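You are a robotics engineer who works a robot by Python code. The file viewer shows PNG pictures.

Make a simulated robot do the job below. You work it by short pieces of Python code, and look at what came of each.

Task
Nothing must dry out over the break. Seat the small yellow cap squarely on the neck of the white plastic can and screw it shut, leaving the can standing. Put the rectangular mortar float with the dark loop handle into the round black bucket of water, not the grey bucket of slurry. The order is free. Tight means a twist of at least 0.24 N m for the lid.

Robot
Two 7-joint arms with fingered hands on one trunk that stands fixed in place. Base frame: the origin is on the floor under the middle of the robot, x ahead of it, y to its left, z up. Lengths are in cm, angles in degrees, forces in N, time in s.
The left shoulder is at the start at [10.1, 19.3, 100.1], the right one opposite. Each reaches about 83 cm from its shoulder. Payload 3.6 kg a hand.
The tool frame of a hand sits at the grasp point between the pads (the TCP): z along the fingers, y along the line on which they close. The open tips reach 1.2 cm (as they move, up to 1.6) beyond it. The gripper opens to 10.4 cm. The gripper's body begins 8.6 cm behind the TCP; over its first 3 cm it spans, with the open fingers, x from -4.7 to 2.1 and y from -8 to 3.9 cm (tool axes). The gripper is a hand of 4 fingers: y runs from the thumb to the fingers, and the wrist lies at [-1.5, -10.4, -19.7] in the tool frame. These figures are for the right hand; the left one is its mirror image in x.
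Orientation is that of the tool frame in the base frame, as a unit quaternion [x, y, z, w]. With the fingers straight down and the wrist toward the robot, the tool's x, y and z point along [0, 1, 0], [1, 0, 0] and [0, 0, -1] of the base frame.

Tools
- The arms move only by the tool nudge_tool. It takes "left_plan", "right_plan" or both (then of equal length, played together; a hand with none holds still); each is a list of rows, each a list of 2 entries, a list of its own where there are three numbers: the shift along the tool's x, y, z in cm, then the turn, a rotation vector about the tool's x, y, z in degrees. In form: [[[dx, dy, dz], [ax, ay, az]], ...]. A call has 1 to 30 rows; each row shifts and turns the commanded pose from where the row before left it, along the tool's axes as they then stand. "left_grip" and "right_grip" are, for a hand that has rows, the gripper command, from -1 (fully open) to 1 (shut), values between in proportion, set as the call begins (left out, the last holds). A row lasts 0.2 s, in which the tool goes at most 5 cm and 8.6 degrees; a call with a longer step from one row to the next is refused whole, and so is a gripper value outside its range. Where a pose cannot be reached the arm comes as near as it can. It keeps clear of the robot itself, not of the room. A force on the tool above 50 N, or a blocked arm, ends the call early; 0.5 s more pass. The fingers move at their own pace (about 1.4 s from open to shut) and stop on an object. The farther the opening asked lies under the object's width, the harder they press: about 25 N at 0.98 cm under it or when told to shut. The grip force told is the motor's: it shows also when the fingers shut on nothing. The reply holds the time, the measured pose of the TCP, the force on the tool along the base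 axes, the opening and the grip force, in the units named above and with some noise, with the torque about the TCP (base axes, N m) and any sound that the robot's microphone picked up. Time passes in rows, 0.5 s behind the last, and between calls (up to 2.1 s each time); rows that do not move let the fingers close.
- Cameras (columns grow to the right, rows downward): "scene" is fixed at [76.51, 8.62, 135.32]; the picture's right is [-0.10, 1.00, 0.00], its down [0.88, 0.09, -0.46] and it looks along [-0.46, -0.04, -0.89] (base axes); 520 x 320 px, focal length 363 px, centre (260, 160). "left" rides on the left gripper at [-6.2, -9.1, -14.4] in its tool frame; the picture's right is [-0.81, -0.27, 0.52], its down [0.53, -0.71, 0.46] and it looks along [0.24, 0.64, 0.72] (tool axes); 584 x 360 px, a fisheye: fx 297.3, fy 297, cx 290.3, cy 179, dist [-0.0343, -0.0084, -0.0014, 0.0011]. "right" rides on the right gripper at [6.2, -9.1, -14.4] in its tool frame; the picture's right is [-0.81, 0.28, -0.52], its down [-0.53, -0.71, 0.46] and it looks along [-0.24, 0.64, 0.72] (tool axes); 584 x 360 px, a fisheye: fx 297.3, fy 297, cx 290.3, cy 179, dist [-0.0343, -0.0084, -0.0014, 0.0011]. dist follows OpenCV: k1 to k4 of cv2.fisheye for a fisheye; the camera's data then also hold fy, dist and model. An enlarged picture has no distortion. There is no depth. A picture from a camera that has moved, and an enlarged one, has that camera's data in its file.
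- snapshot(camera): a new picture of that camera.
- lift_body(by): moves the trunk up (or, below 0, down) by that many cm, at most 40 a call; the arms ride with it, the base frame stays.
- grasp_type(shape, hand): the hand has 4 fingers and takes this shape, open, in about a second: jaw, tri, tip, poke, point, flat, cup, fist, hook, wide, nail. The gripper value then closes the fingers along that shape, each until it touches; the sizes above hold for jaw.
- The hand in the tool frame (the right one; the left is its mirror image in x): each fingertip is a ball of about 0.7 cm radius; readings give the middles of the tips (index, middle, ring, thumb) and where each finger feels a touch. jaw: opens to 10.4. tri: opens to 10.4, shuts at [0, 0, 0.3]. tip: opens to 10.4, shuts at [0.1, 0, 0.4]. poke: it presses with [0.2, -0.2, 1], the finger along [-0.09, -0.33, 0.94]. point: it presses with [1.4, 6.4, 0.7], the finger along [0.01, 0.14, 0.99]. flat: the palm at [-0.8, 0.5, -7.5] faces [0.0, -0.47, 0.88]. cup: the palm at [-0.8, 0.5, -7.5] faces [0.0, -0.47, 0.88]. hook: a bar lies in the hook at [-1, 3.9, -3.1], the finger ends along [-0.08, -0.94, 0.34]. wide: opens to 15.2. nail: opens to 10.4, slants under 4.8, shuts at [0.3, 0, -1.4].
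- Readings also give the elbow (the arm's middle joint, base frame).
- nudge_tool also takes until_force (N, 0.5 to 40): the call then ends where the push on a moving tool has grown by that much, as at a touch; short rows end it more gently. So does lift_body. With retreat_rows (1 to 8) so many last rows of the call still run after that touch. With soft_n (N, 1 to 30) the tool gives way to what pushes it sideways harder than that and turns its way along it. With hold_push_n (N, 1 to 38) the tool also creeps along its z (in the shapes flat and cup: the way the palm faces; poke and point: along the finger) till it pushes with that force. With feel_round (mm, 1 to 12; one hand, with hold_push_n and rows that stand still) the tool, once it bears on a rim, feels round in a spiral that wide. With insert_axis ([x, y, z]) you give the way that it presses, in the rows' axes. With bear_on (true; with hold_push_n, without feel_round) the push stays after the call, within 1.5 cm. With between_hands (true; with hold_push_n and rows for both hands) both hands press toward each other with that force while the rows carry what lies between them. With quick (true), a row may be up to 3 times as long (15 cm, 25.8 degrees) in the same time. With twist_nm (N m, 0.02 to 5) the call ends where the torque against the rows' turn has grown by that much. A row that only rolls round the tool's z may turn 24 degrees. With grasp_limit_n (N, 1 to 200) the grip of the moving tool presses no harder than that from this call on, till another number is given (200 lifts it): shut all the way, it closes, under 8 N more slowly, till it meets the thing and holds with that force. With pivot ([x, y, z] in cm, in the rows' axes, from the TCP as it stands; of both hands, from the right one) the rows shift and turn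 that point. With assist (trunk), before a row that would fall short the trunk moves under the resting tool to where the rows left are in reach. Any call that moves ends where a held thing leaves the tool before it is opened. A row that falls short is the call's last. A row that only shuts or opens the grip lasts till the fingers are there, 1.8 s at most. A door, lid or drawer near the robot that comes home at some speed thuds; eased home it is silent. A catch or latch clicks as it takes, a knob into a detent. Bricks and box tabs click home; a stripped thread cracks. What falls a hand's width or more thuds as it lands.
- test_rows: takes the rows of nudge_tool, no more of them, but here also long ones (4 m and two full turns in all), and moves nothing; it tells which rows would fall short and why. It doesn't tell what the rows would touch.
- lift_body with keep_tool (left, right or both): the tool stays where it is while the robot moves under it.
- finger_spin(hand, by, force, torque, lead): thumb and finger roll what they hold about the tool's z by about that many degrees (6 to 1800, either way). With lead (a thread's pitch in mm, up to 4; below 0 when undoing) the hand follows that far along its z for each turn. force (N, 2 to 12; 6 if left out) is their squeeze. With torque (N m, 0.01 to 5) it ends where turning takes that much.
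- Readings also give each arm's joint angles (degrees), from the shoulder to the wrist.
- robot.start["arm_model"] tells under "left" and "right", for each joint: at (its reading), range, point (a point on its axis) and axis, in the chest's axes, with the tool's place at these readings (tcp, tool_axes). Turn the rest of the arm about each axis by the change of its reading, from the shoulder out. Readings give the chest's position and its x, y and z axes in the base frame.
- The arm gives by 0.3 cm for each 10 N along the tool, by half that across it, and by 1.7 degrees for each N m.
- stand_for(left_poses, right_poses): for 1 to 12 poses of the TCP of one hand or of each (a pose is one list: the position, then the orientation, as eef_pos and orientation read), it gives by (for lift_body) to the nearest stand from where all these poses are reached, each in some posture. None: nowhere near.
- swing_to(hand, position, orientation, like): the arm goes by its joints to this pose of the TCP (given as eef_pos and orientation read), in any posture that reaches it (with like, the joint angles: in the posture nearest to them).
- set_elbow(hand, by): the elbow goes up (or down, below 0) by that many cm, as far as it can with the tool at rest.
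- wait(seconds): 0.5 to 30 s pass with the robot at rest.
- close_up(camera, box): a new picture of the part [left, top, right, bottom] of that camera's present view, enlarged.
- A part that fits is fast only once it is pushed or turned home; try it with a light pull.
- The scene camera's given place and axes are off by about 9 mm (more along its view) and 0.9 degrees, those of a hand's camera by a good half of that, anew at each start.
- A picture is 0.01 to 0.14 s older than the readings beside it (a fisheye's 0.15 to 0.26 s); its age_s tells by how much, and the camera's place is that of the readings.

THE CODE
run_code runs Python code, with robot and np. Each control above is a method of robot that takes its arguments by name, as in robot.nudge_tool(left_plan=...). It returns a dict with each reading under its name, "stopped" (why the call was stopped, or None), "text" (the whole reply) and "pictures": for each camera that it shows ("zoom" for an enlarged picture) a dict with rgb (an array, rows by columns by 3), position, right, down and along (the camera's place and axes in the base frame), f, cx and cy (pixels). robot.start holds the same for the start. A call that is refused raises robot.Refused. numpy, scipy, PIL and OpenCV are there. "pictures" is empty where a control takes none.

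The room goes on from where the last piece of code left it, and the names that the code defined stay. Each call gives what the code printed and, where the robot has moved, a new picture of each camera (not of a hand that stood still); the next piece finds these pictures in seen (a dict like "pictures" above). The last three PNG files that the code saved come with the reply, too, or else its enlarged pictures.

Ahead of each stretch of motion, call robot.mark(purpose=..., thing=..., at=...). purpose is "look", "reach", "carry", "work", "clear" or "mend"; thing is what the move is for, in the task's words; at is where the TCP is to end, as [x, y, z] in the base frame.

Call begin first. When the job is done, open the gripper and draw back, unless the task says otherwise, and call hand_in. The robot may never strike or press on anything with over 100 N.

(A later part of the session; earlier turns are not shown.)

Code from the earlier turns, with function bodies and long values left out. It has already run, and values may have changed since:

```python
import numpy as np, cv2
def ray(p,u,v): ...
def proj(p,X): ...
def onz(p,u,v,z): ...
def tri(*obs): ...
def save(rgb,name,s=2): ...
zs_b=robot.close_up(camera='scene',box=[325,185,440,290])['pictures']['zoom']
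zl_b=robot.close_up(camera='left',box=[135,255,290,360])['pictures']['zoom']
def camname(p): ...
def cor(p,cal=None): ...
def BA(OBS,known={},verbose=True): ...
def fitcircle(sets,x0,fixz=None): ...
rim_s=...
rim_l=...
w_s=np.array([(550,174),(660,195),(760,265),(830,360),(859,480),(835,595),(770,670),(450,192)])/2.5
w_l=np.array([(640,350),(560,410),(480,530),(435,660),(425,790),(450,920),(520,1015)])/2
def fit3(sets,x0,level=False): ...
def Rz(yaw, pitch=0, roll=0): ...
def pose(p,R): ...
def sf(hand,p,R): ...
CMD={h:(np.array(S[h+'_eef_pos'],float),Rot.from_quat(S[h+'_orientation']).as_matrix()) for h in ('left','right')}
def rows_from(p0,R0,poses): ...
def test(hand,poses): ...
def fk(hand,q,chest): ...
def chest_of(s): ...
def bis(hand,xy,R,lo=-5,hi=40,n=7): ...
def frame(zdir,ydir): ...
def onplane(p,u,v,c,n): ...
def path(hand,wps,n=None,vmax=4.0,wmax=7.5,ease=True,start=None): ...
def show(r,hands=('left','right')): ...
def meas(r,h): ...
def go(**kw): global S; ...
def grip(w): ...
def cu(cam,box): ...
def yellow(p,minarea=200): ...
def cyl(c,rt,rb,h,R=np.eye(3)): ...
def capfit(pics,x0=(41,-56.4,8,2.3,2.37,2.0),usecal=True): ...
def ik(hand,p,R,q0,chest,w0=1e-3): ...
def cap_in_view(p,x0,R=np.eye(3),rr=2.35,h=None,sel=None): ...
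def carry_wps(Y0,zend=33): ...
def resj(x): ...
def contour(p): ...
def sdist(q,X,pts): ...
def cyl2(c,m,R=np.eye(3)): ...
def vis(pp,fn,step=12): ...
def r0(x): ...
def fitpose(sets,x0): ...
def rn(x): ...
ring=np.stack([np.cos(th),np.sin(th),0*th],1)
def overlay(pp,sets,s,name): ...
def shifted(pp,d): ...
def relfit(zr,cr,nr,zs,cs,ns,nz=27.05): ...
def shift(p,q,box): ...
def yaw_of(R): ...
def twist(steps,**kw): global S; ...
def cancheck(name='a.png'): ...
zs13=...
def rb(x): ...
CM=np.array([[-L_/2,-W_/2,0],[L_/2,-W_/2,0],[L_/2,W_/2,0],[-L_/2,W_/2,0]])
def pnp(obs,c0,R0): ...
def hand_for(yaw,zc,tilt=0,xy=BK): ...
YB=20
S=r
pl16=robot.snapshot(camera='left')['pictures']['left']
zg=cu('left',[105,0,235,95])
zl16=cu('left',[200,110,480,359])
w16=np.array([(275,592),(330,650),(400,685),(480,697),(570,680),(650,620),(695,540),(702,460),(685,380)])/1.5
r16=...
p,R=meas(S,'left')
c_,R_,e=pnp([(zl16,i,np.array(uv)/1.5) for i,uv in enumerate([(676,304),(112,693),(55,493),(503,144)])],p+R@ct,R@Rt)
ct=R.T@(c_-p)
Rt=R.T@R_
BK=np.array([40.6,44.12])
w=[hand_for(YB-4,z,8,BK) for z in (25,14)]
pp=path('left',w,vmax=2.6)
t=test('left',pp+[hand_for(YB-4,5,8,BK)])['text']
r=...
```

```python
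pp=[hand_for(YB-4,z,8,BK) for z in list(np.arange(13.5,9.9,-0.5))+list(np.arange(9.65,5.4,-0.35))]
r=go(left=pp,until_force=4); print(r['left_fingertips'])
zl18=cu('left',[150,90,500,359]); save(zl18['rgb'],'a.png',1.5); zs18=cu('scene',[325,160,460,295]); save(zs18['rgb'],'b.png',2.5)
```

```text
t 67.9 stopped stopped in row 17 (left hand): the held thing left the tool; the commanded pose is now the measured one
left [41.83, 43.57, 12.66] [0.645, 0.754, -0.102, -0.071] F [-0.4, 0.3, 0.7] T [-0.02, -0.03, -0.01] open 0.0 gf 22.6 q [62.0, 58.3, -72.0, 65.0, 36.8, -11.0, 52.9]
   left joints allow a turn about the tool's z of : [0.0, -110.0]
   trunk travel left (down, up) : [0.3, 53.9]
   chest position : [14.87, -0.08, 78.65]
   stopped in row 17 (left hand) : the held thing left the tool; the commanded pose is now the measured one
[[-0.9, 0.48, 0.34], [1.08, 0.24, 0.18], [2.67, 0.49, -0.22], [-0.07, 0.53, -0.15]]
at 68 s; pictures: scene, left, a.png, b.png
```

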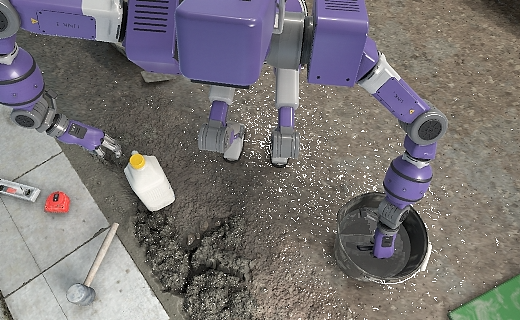

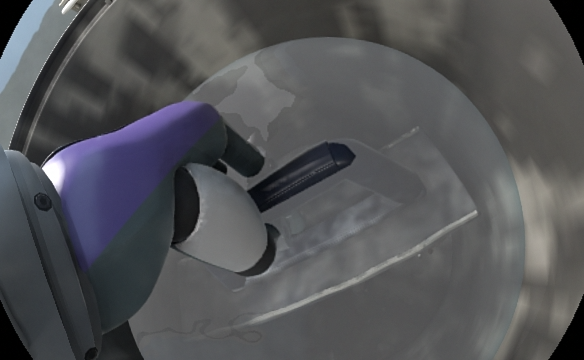

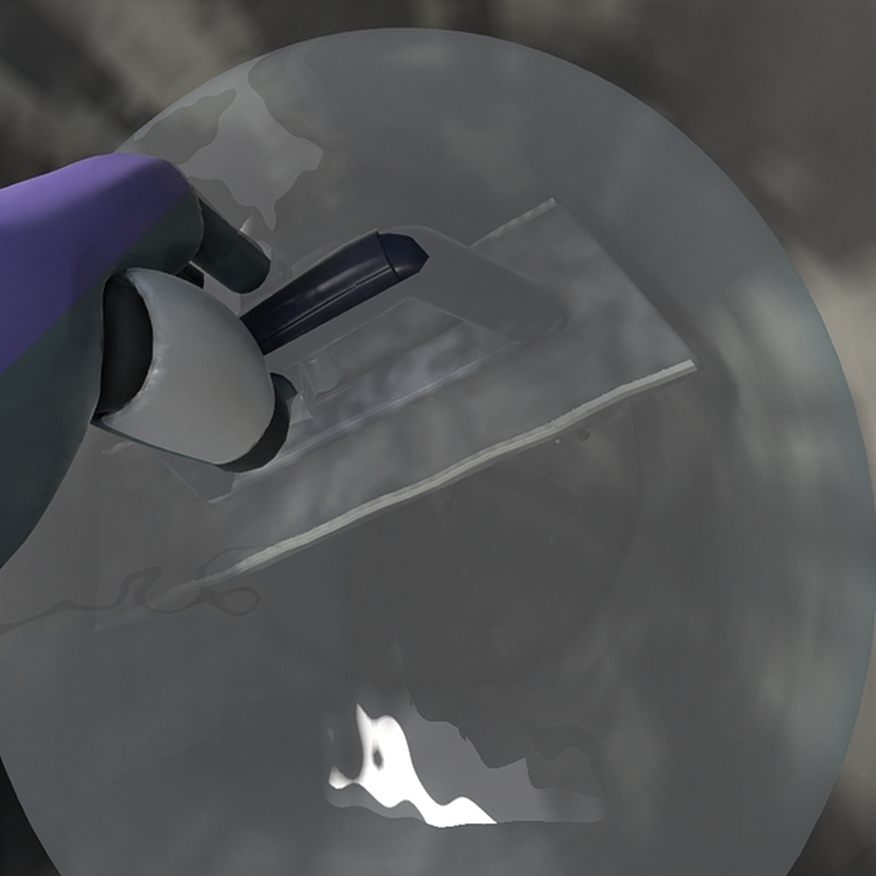

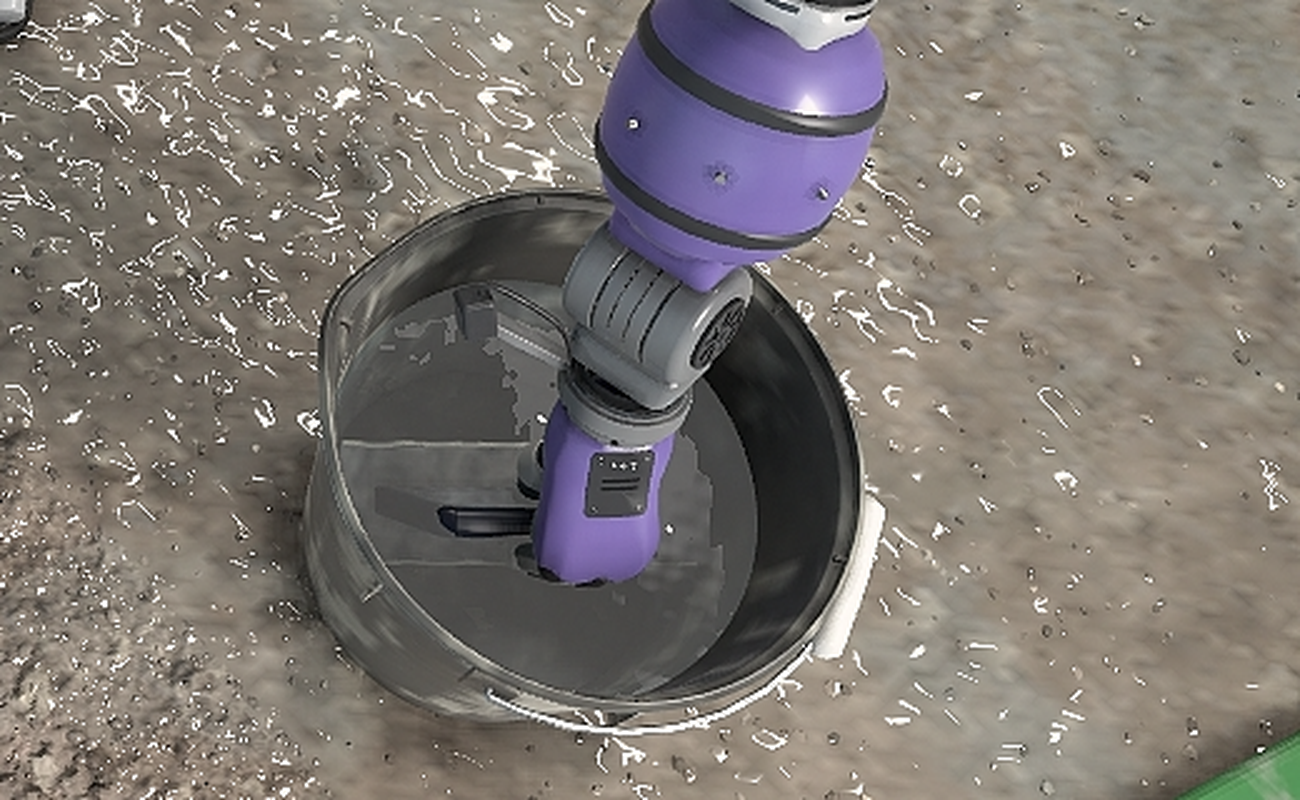

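```python
p,R=meas(S,'left')
c_,R_,e=pnp([(zl18,i,np.array(uv)/1.5) for i,uv in enumerate([(696,366),(97,628),(103,452),(554,200)])],p+R@ct,R@Rt)
print(c_,R_,e); X=CM@R_.T+c_; print(X,np.linalg.norm(X[:,:2]-BK,axis=1))
print('bar in tool',[R.T@(c_+R_@np.array([u,-0.1,6.0])-p) for u in (-3,-1,2)])
for w in (0.5,2,3.5,4.2):
    print(w,'tips in float frame',[R_.T@(p+R@np.array(t)-c_) for t in ([-0.6,w,0.4],[2.7,w,0],[0,-w,0.3])])
print('up in float frame',R_[2])
```

```text
[41.04 43.79 12.14] [[-0.11  0.96  0.27]
 [ 0.99  0.11  0.01]
 [ 0.02 -0.27  0.96]] 2.974843198251733
[[38.78 33.02 12.91]
 [36.5  53.79 13.27]
 [43.3  54.57 11.37]
 [45.58 33.79 11.01]] [11.25 10.5  10.79 11.46]
bar in tool [array([-2.95, -0.67, -5.16]), array([-0.96, -0.6 , -5.26]), array([ 2.03, -0.48, -5.42])]
0.5 tips in float frame [array([-0.9 ,  1.12,  0.35]), array([2.42, 0.99, 0.58]), array([-0.33,  0.1 ,  0.4 ])]
2 tips in float frame [array([-0.84,  2.62,  0.39]), array([2.47, 2.49, 0.61]), array([-0.39, -1.4 ,  0.36])]
3.5 tips in float frame [array([-0.79,  4.12,  0.42]), array([2.53, 3.99, 0.65]), array([-0.44, -2.9 ,  0.33])]
4.2 tips in float frame [array([-0.76,  4.82,  0.44]), array([2.55, 4.69, 0.66]), array([-0.47, -3.6 ,  0.31])]
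up in float frame [ 0.02 -0.27  0.96]
at 68 s; pictures: none, as the robot has not moved
```

```python
print('seam',tri((cor(zl18),384/1.5,245/1.5),(cor(zs18),456/2.5,519/2.5)))
robot.mark(purpose='clear',thing='rectangular mortar float',at=[float(a) for a in p])
r=go(left=[CMD['left']],left_grip=grip(7.0)); print(r['left_fingertips'])
zl19=cu('left',[150,90,500,359]); save(zl19['rgb'],'a.png',1.5); zs19=cu('scene',[325,160,460,295]); save(zs19['rgb'],'b.png',2.5)
```

```text
seam (array([43.39, 39.01, 17.76]), [0.28, 0.28])
t 69.0 stopped None
left [41.83, 43.58, 12.67] [0.645, 0.754, -0.102, -0.071] F [-0.5, -0.2, -0.4] T [0.02, -0.01, 0.0] open 7.06 gf 0.1 q [61.9, 58.3, -71.9, 65.1, 36.8, -11.1, 52.9]
   left_mean force : [-0.2, -0.36, 0.68]
   right_mean force : [0.03, 0.17, -0.05]
   left joints allow a turn about the tool's z of : [0.0, -110.0]
   trunk travel left (down, up) : [0.3, 53.9]
   chest position : [14.87, -0.08, 78.65]
[[-0.63, 4.17, 0.43], [1.15, 4.22, 0.37], [2.82, 4.2, 0.1], [0.01, -4.33, 0.29]]
at 69 s; pictures: scene, left, a.png, b.png
```

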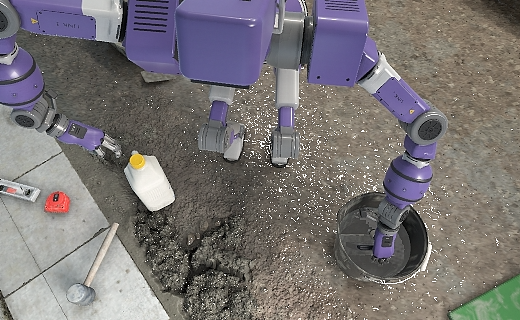

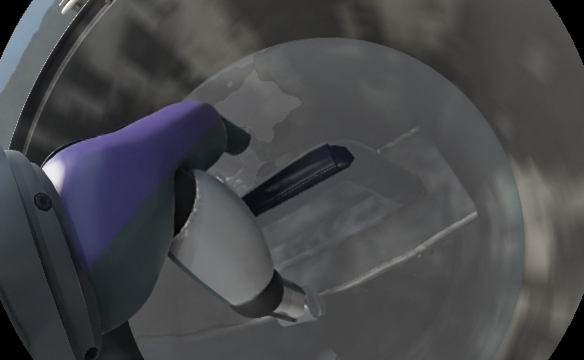

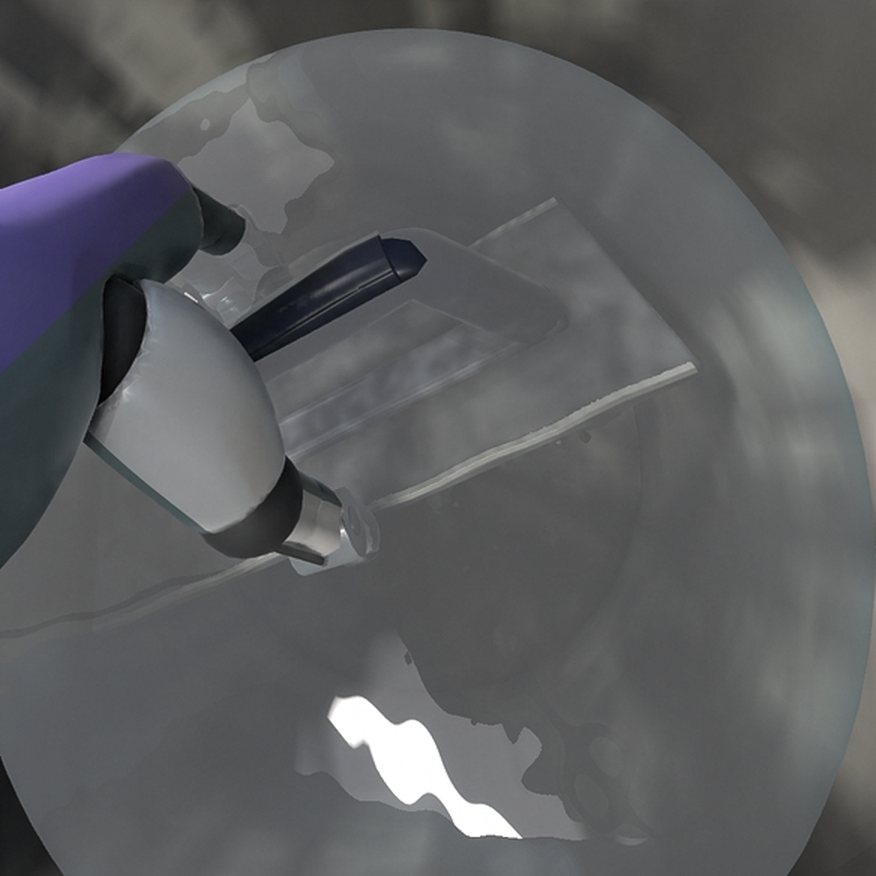

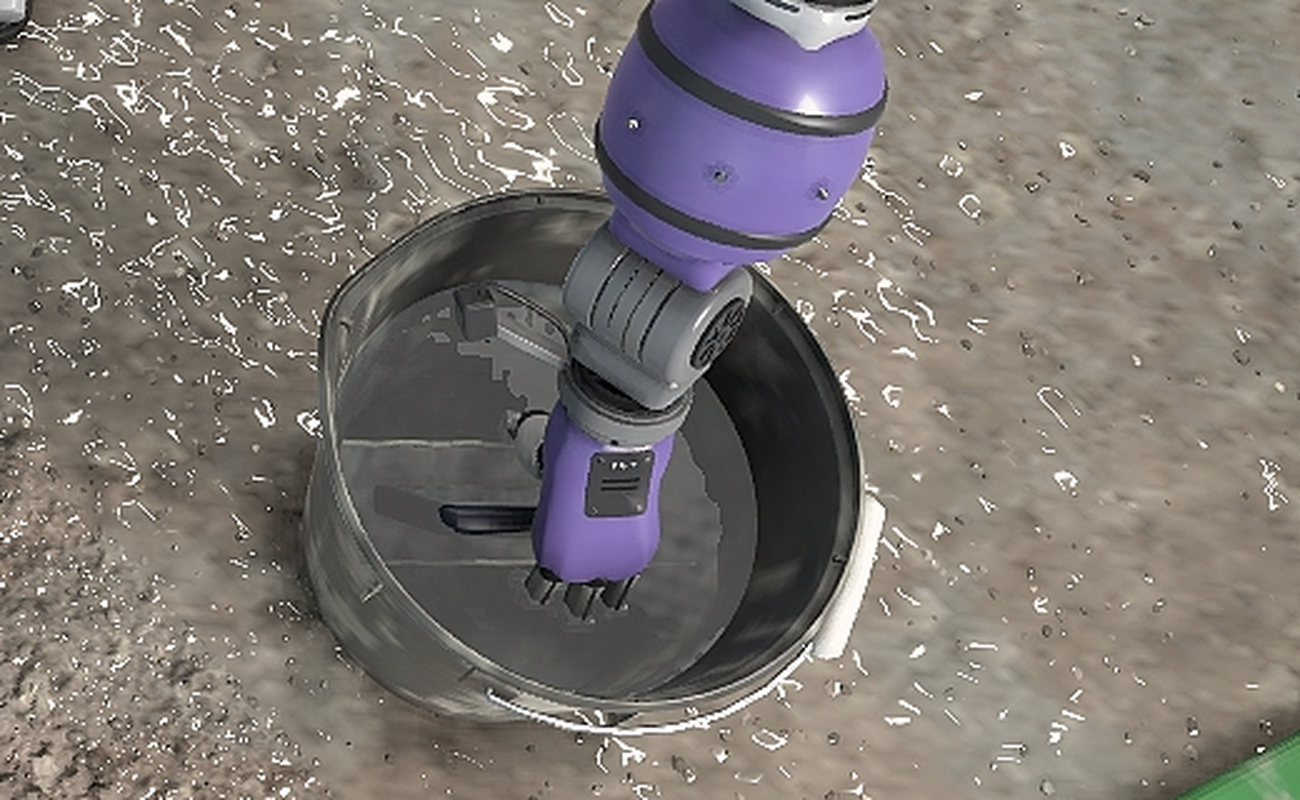

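```python
p0,R0=CMD['left']
pp=path('left',[(p0+[0.8,0.1,6],R0),(p0+[0.8,0.1,27],R0)],vmax=3.2)
t=test('left',pp)['text']; print(t,len(pp))
if t.startswith('every'):
    robot.mark(purpose='clear',thing='rectangular mortar float',at=[float(a) for a in pp[-1][0]])
    r=go(left=pp)
    zl20=cu('left',[240,130,510,359]); save(zl20['rgb'],'a.png',1.5); zs20=cu('scene',[325,160,460,295]); save(zs20['rgb'],'b.png',2.5)
    zs21=cu('scene',[0,125,200,315]); save(zs21['rgb'],'c.png',2)
```

```text
every row is in reach
left fingertips at the last pose, as now bent (base frame): [[46.6, 43.5, 38.2], [46.3, 45.1, 38.2], [46.1, 46.8, 38.4], [38.3, 42.8, 40.4]] 10
t 72.1 stopped None
left [42.57, 43.57, 39.65] [0.645, 0.754, -0.1, -0.07] F [0.2, -0.6, -0.7] T [0.0, -0.02, 0.02] open 7.03 gf 0.0 q [66.6, 100.7, -61.4, 116.5, 57.0, -29.8, 50.2]
   left joints allow a turn about the tool's z of : [0.0, -140.0]
   trunk travel left (down, up) : [0.3, 53.9]
   chest position : [14.87, -0.08, 78.65]
at 72 s; pictures: scene, left, a.png, b.png, c.png
```

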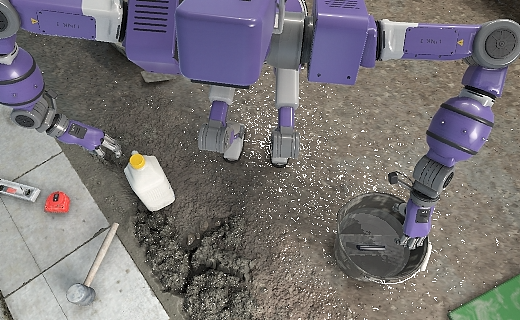

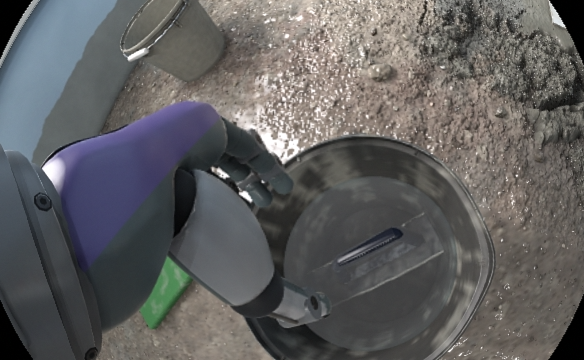

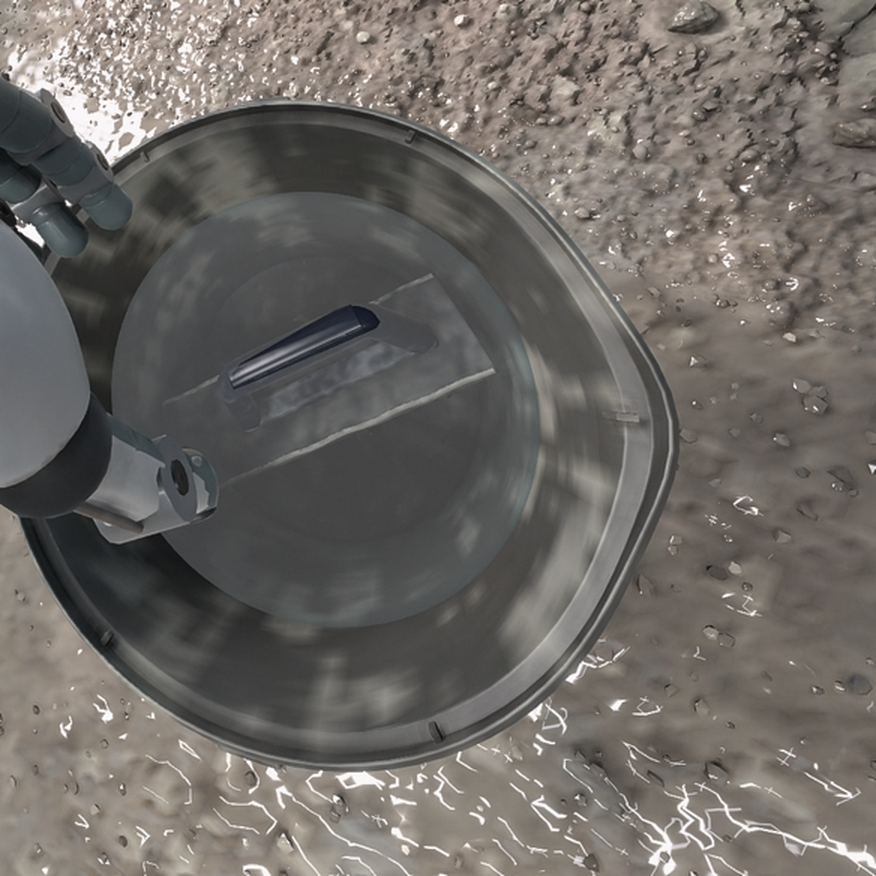

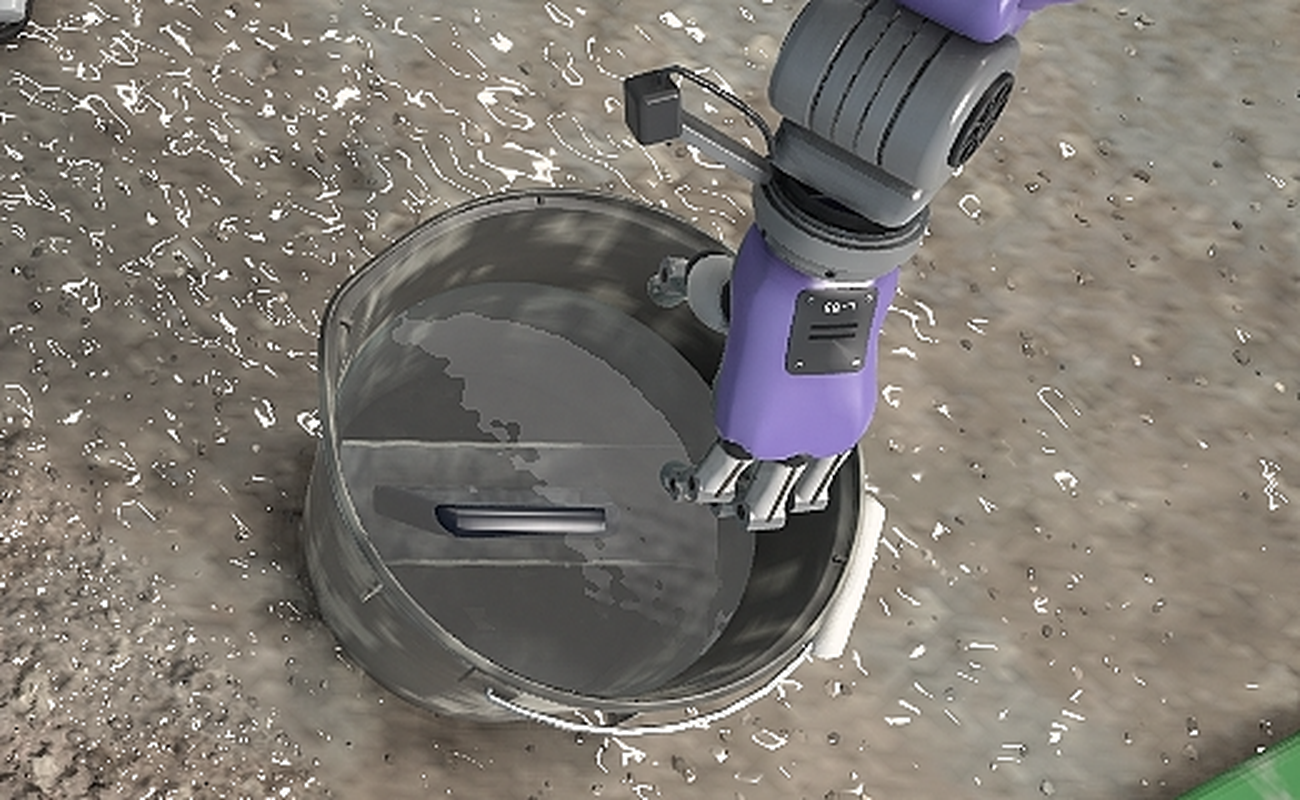

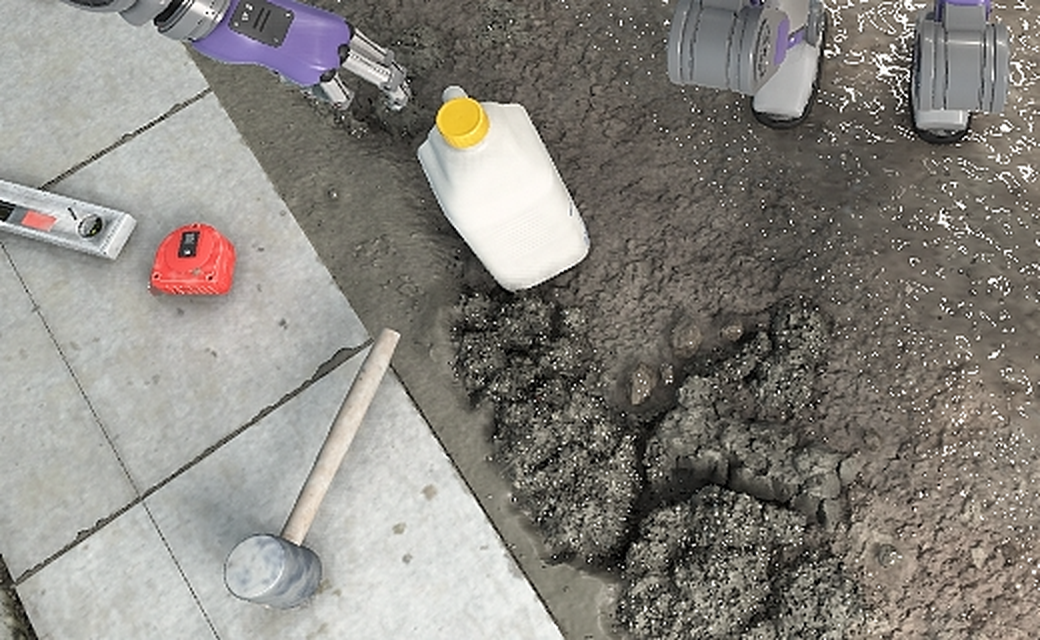

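```python
r=robot.wait(seconds=2); show(r)
zs22=cu('scene',[325,160,460,295]); print('float shift px',shift(zs20,zs22,(140,165,260,235)))
zs23=cu('scene',[110,135,190,215]); print('can shift px',shift(zs13,zs23,(150,55,370,310)))
```

```text
t 74.1 stopped None
left [42.58, 43.57, 39.64] [0.645, 0.754, -0.101, -0.071] F [-0.2, 0.3, -0.4] T [0.03, 0.02, 0.01] open 7.03 gf 0.0 q [66.6, 100.7, -61.4, 116.5, 57.0, -29.7, 50.3]
right [28.87, -43.34, 41.13] [0.031, 1.0, 0.002, -0.002] F [-1.1, -0.7, -1.0] T [0.01, 0.01, 0.03] open 8.43 gf 0.0 q [19.0, 119.9, -50.6, 105.9, 10.7, 45.2, 14.4]
   left_mean force : [-0.16, -0.1, -0.05]
   right_mean force : [-0.02, -0.15, -0.25]
   trunk travel left (down, up) : [0.3, 53.9]
   chest position : [14.87, -0.08, 78.65]
float shift px [-0.1 -0.1]
can shift px [0.53 0.04]
at 74 s; pictures: scene, 557_zoom.png, 558_zoom.png
```

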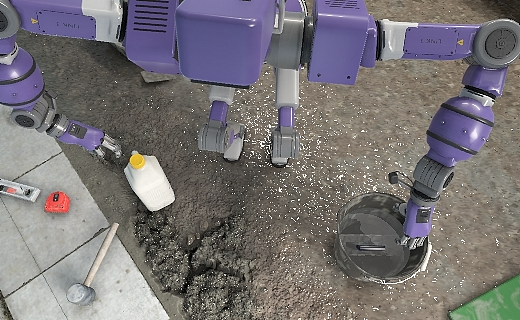

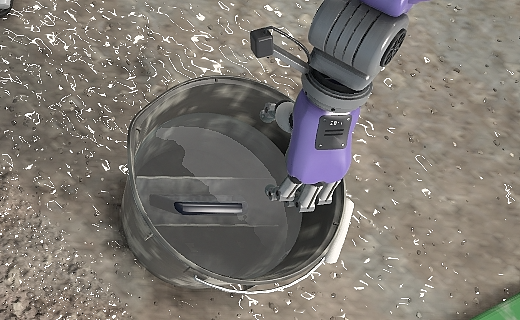

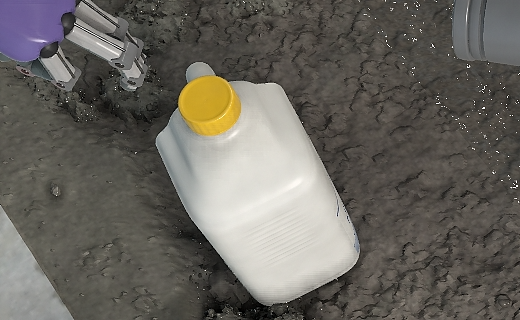

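Request:
hand_in()

```text
Handed in.
```

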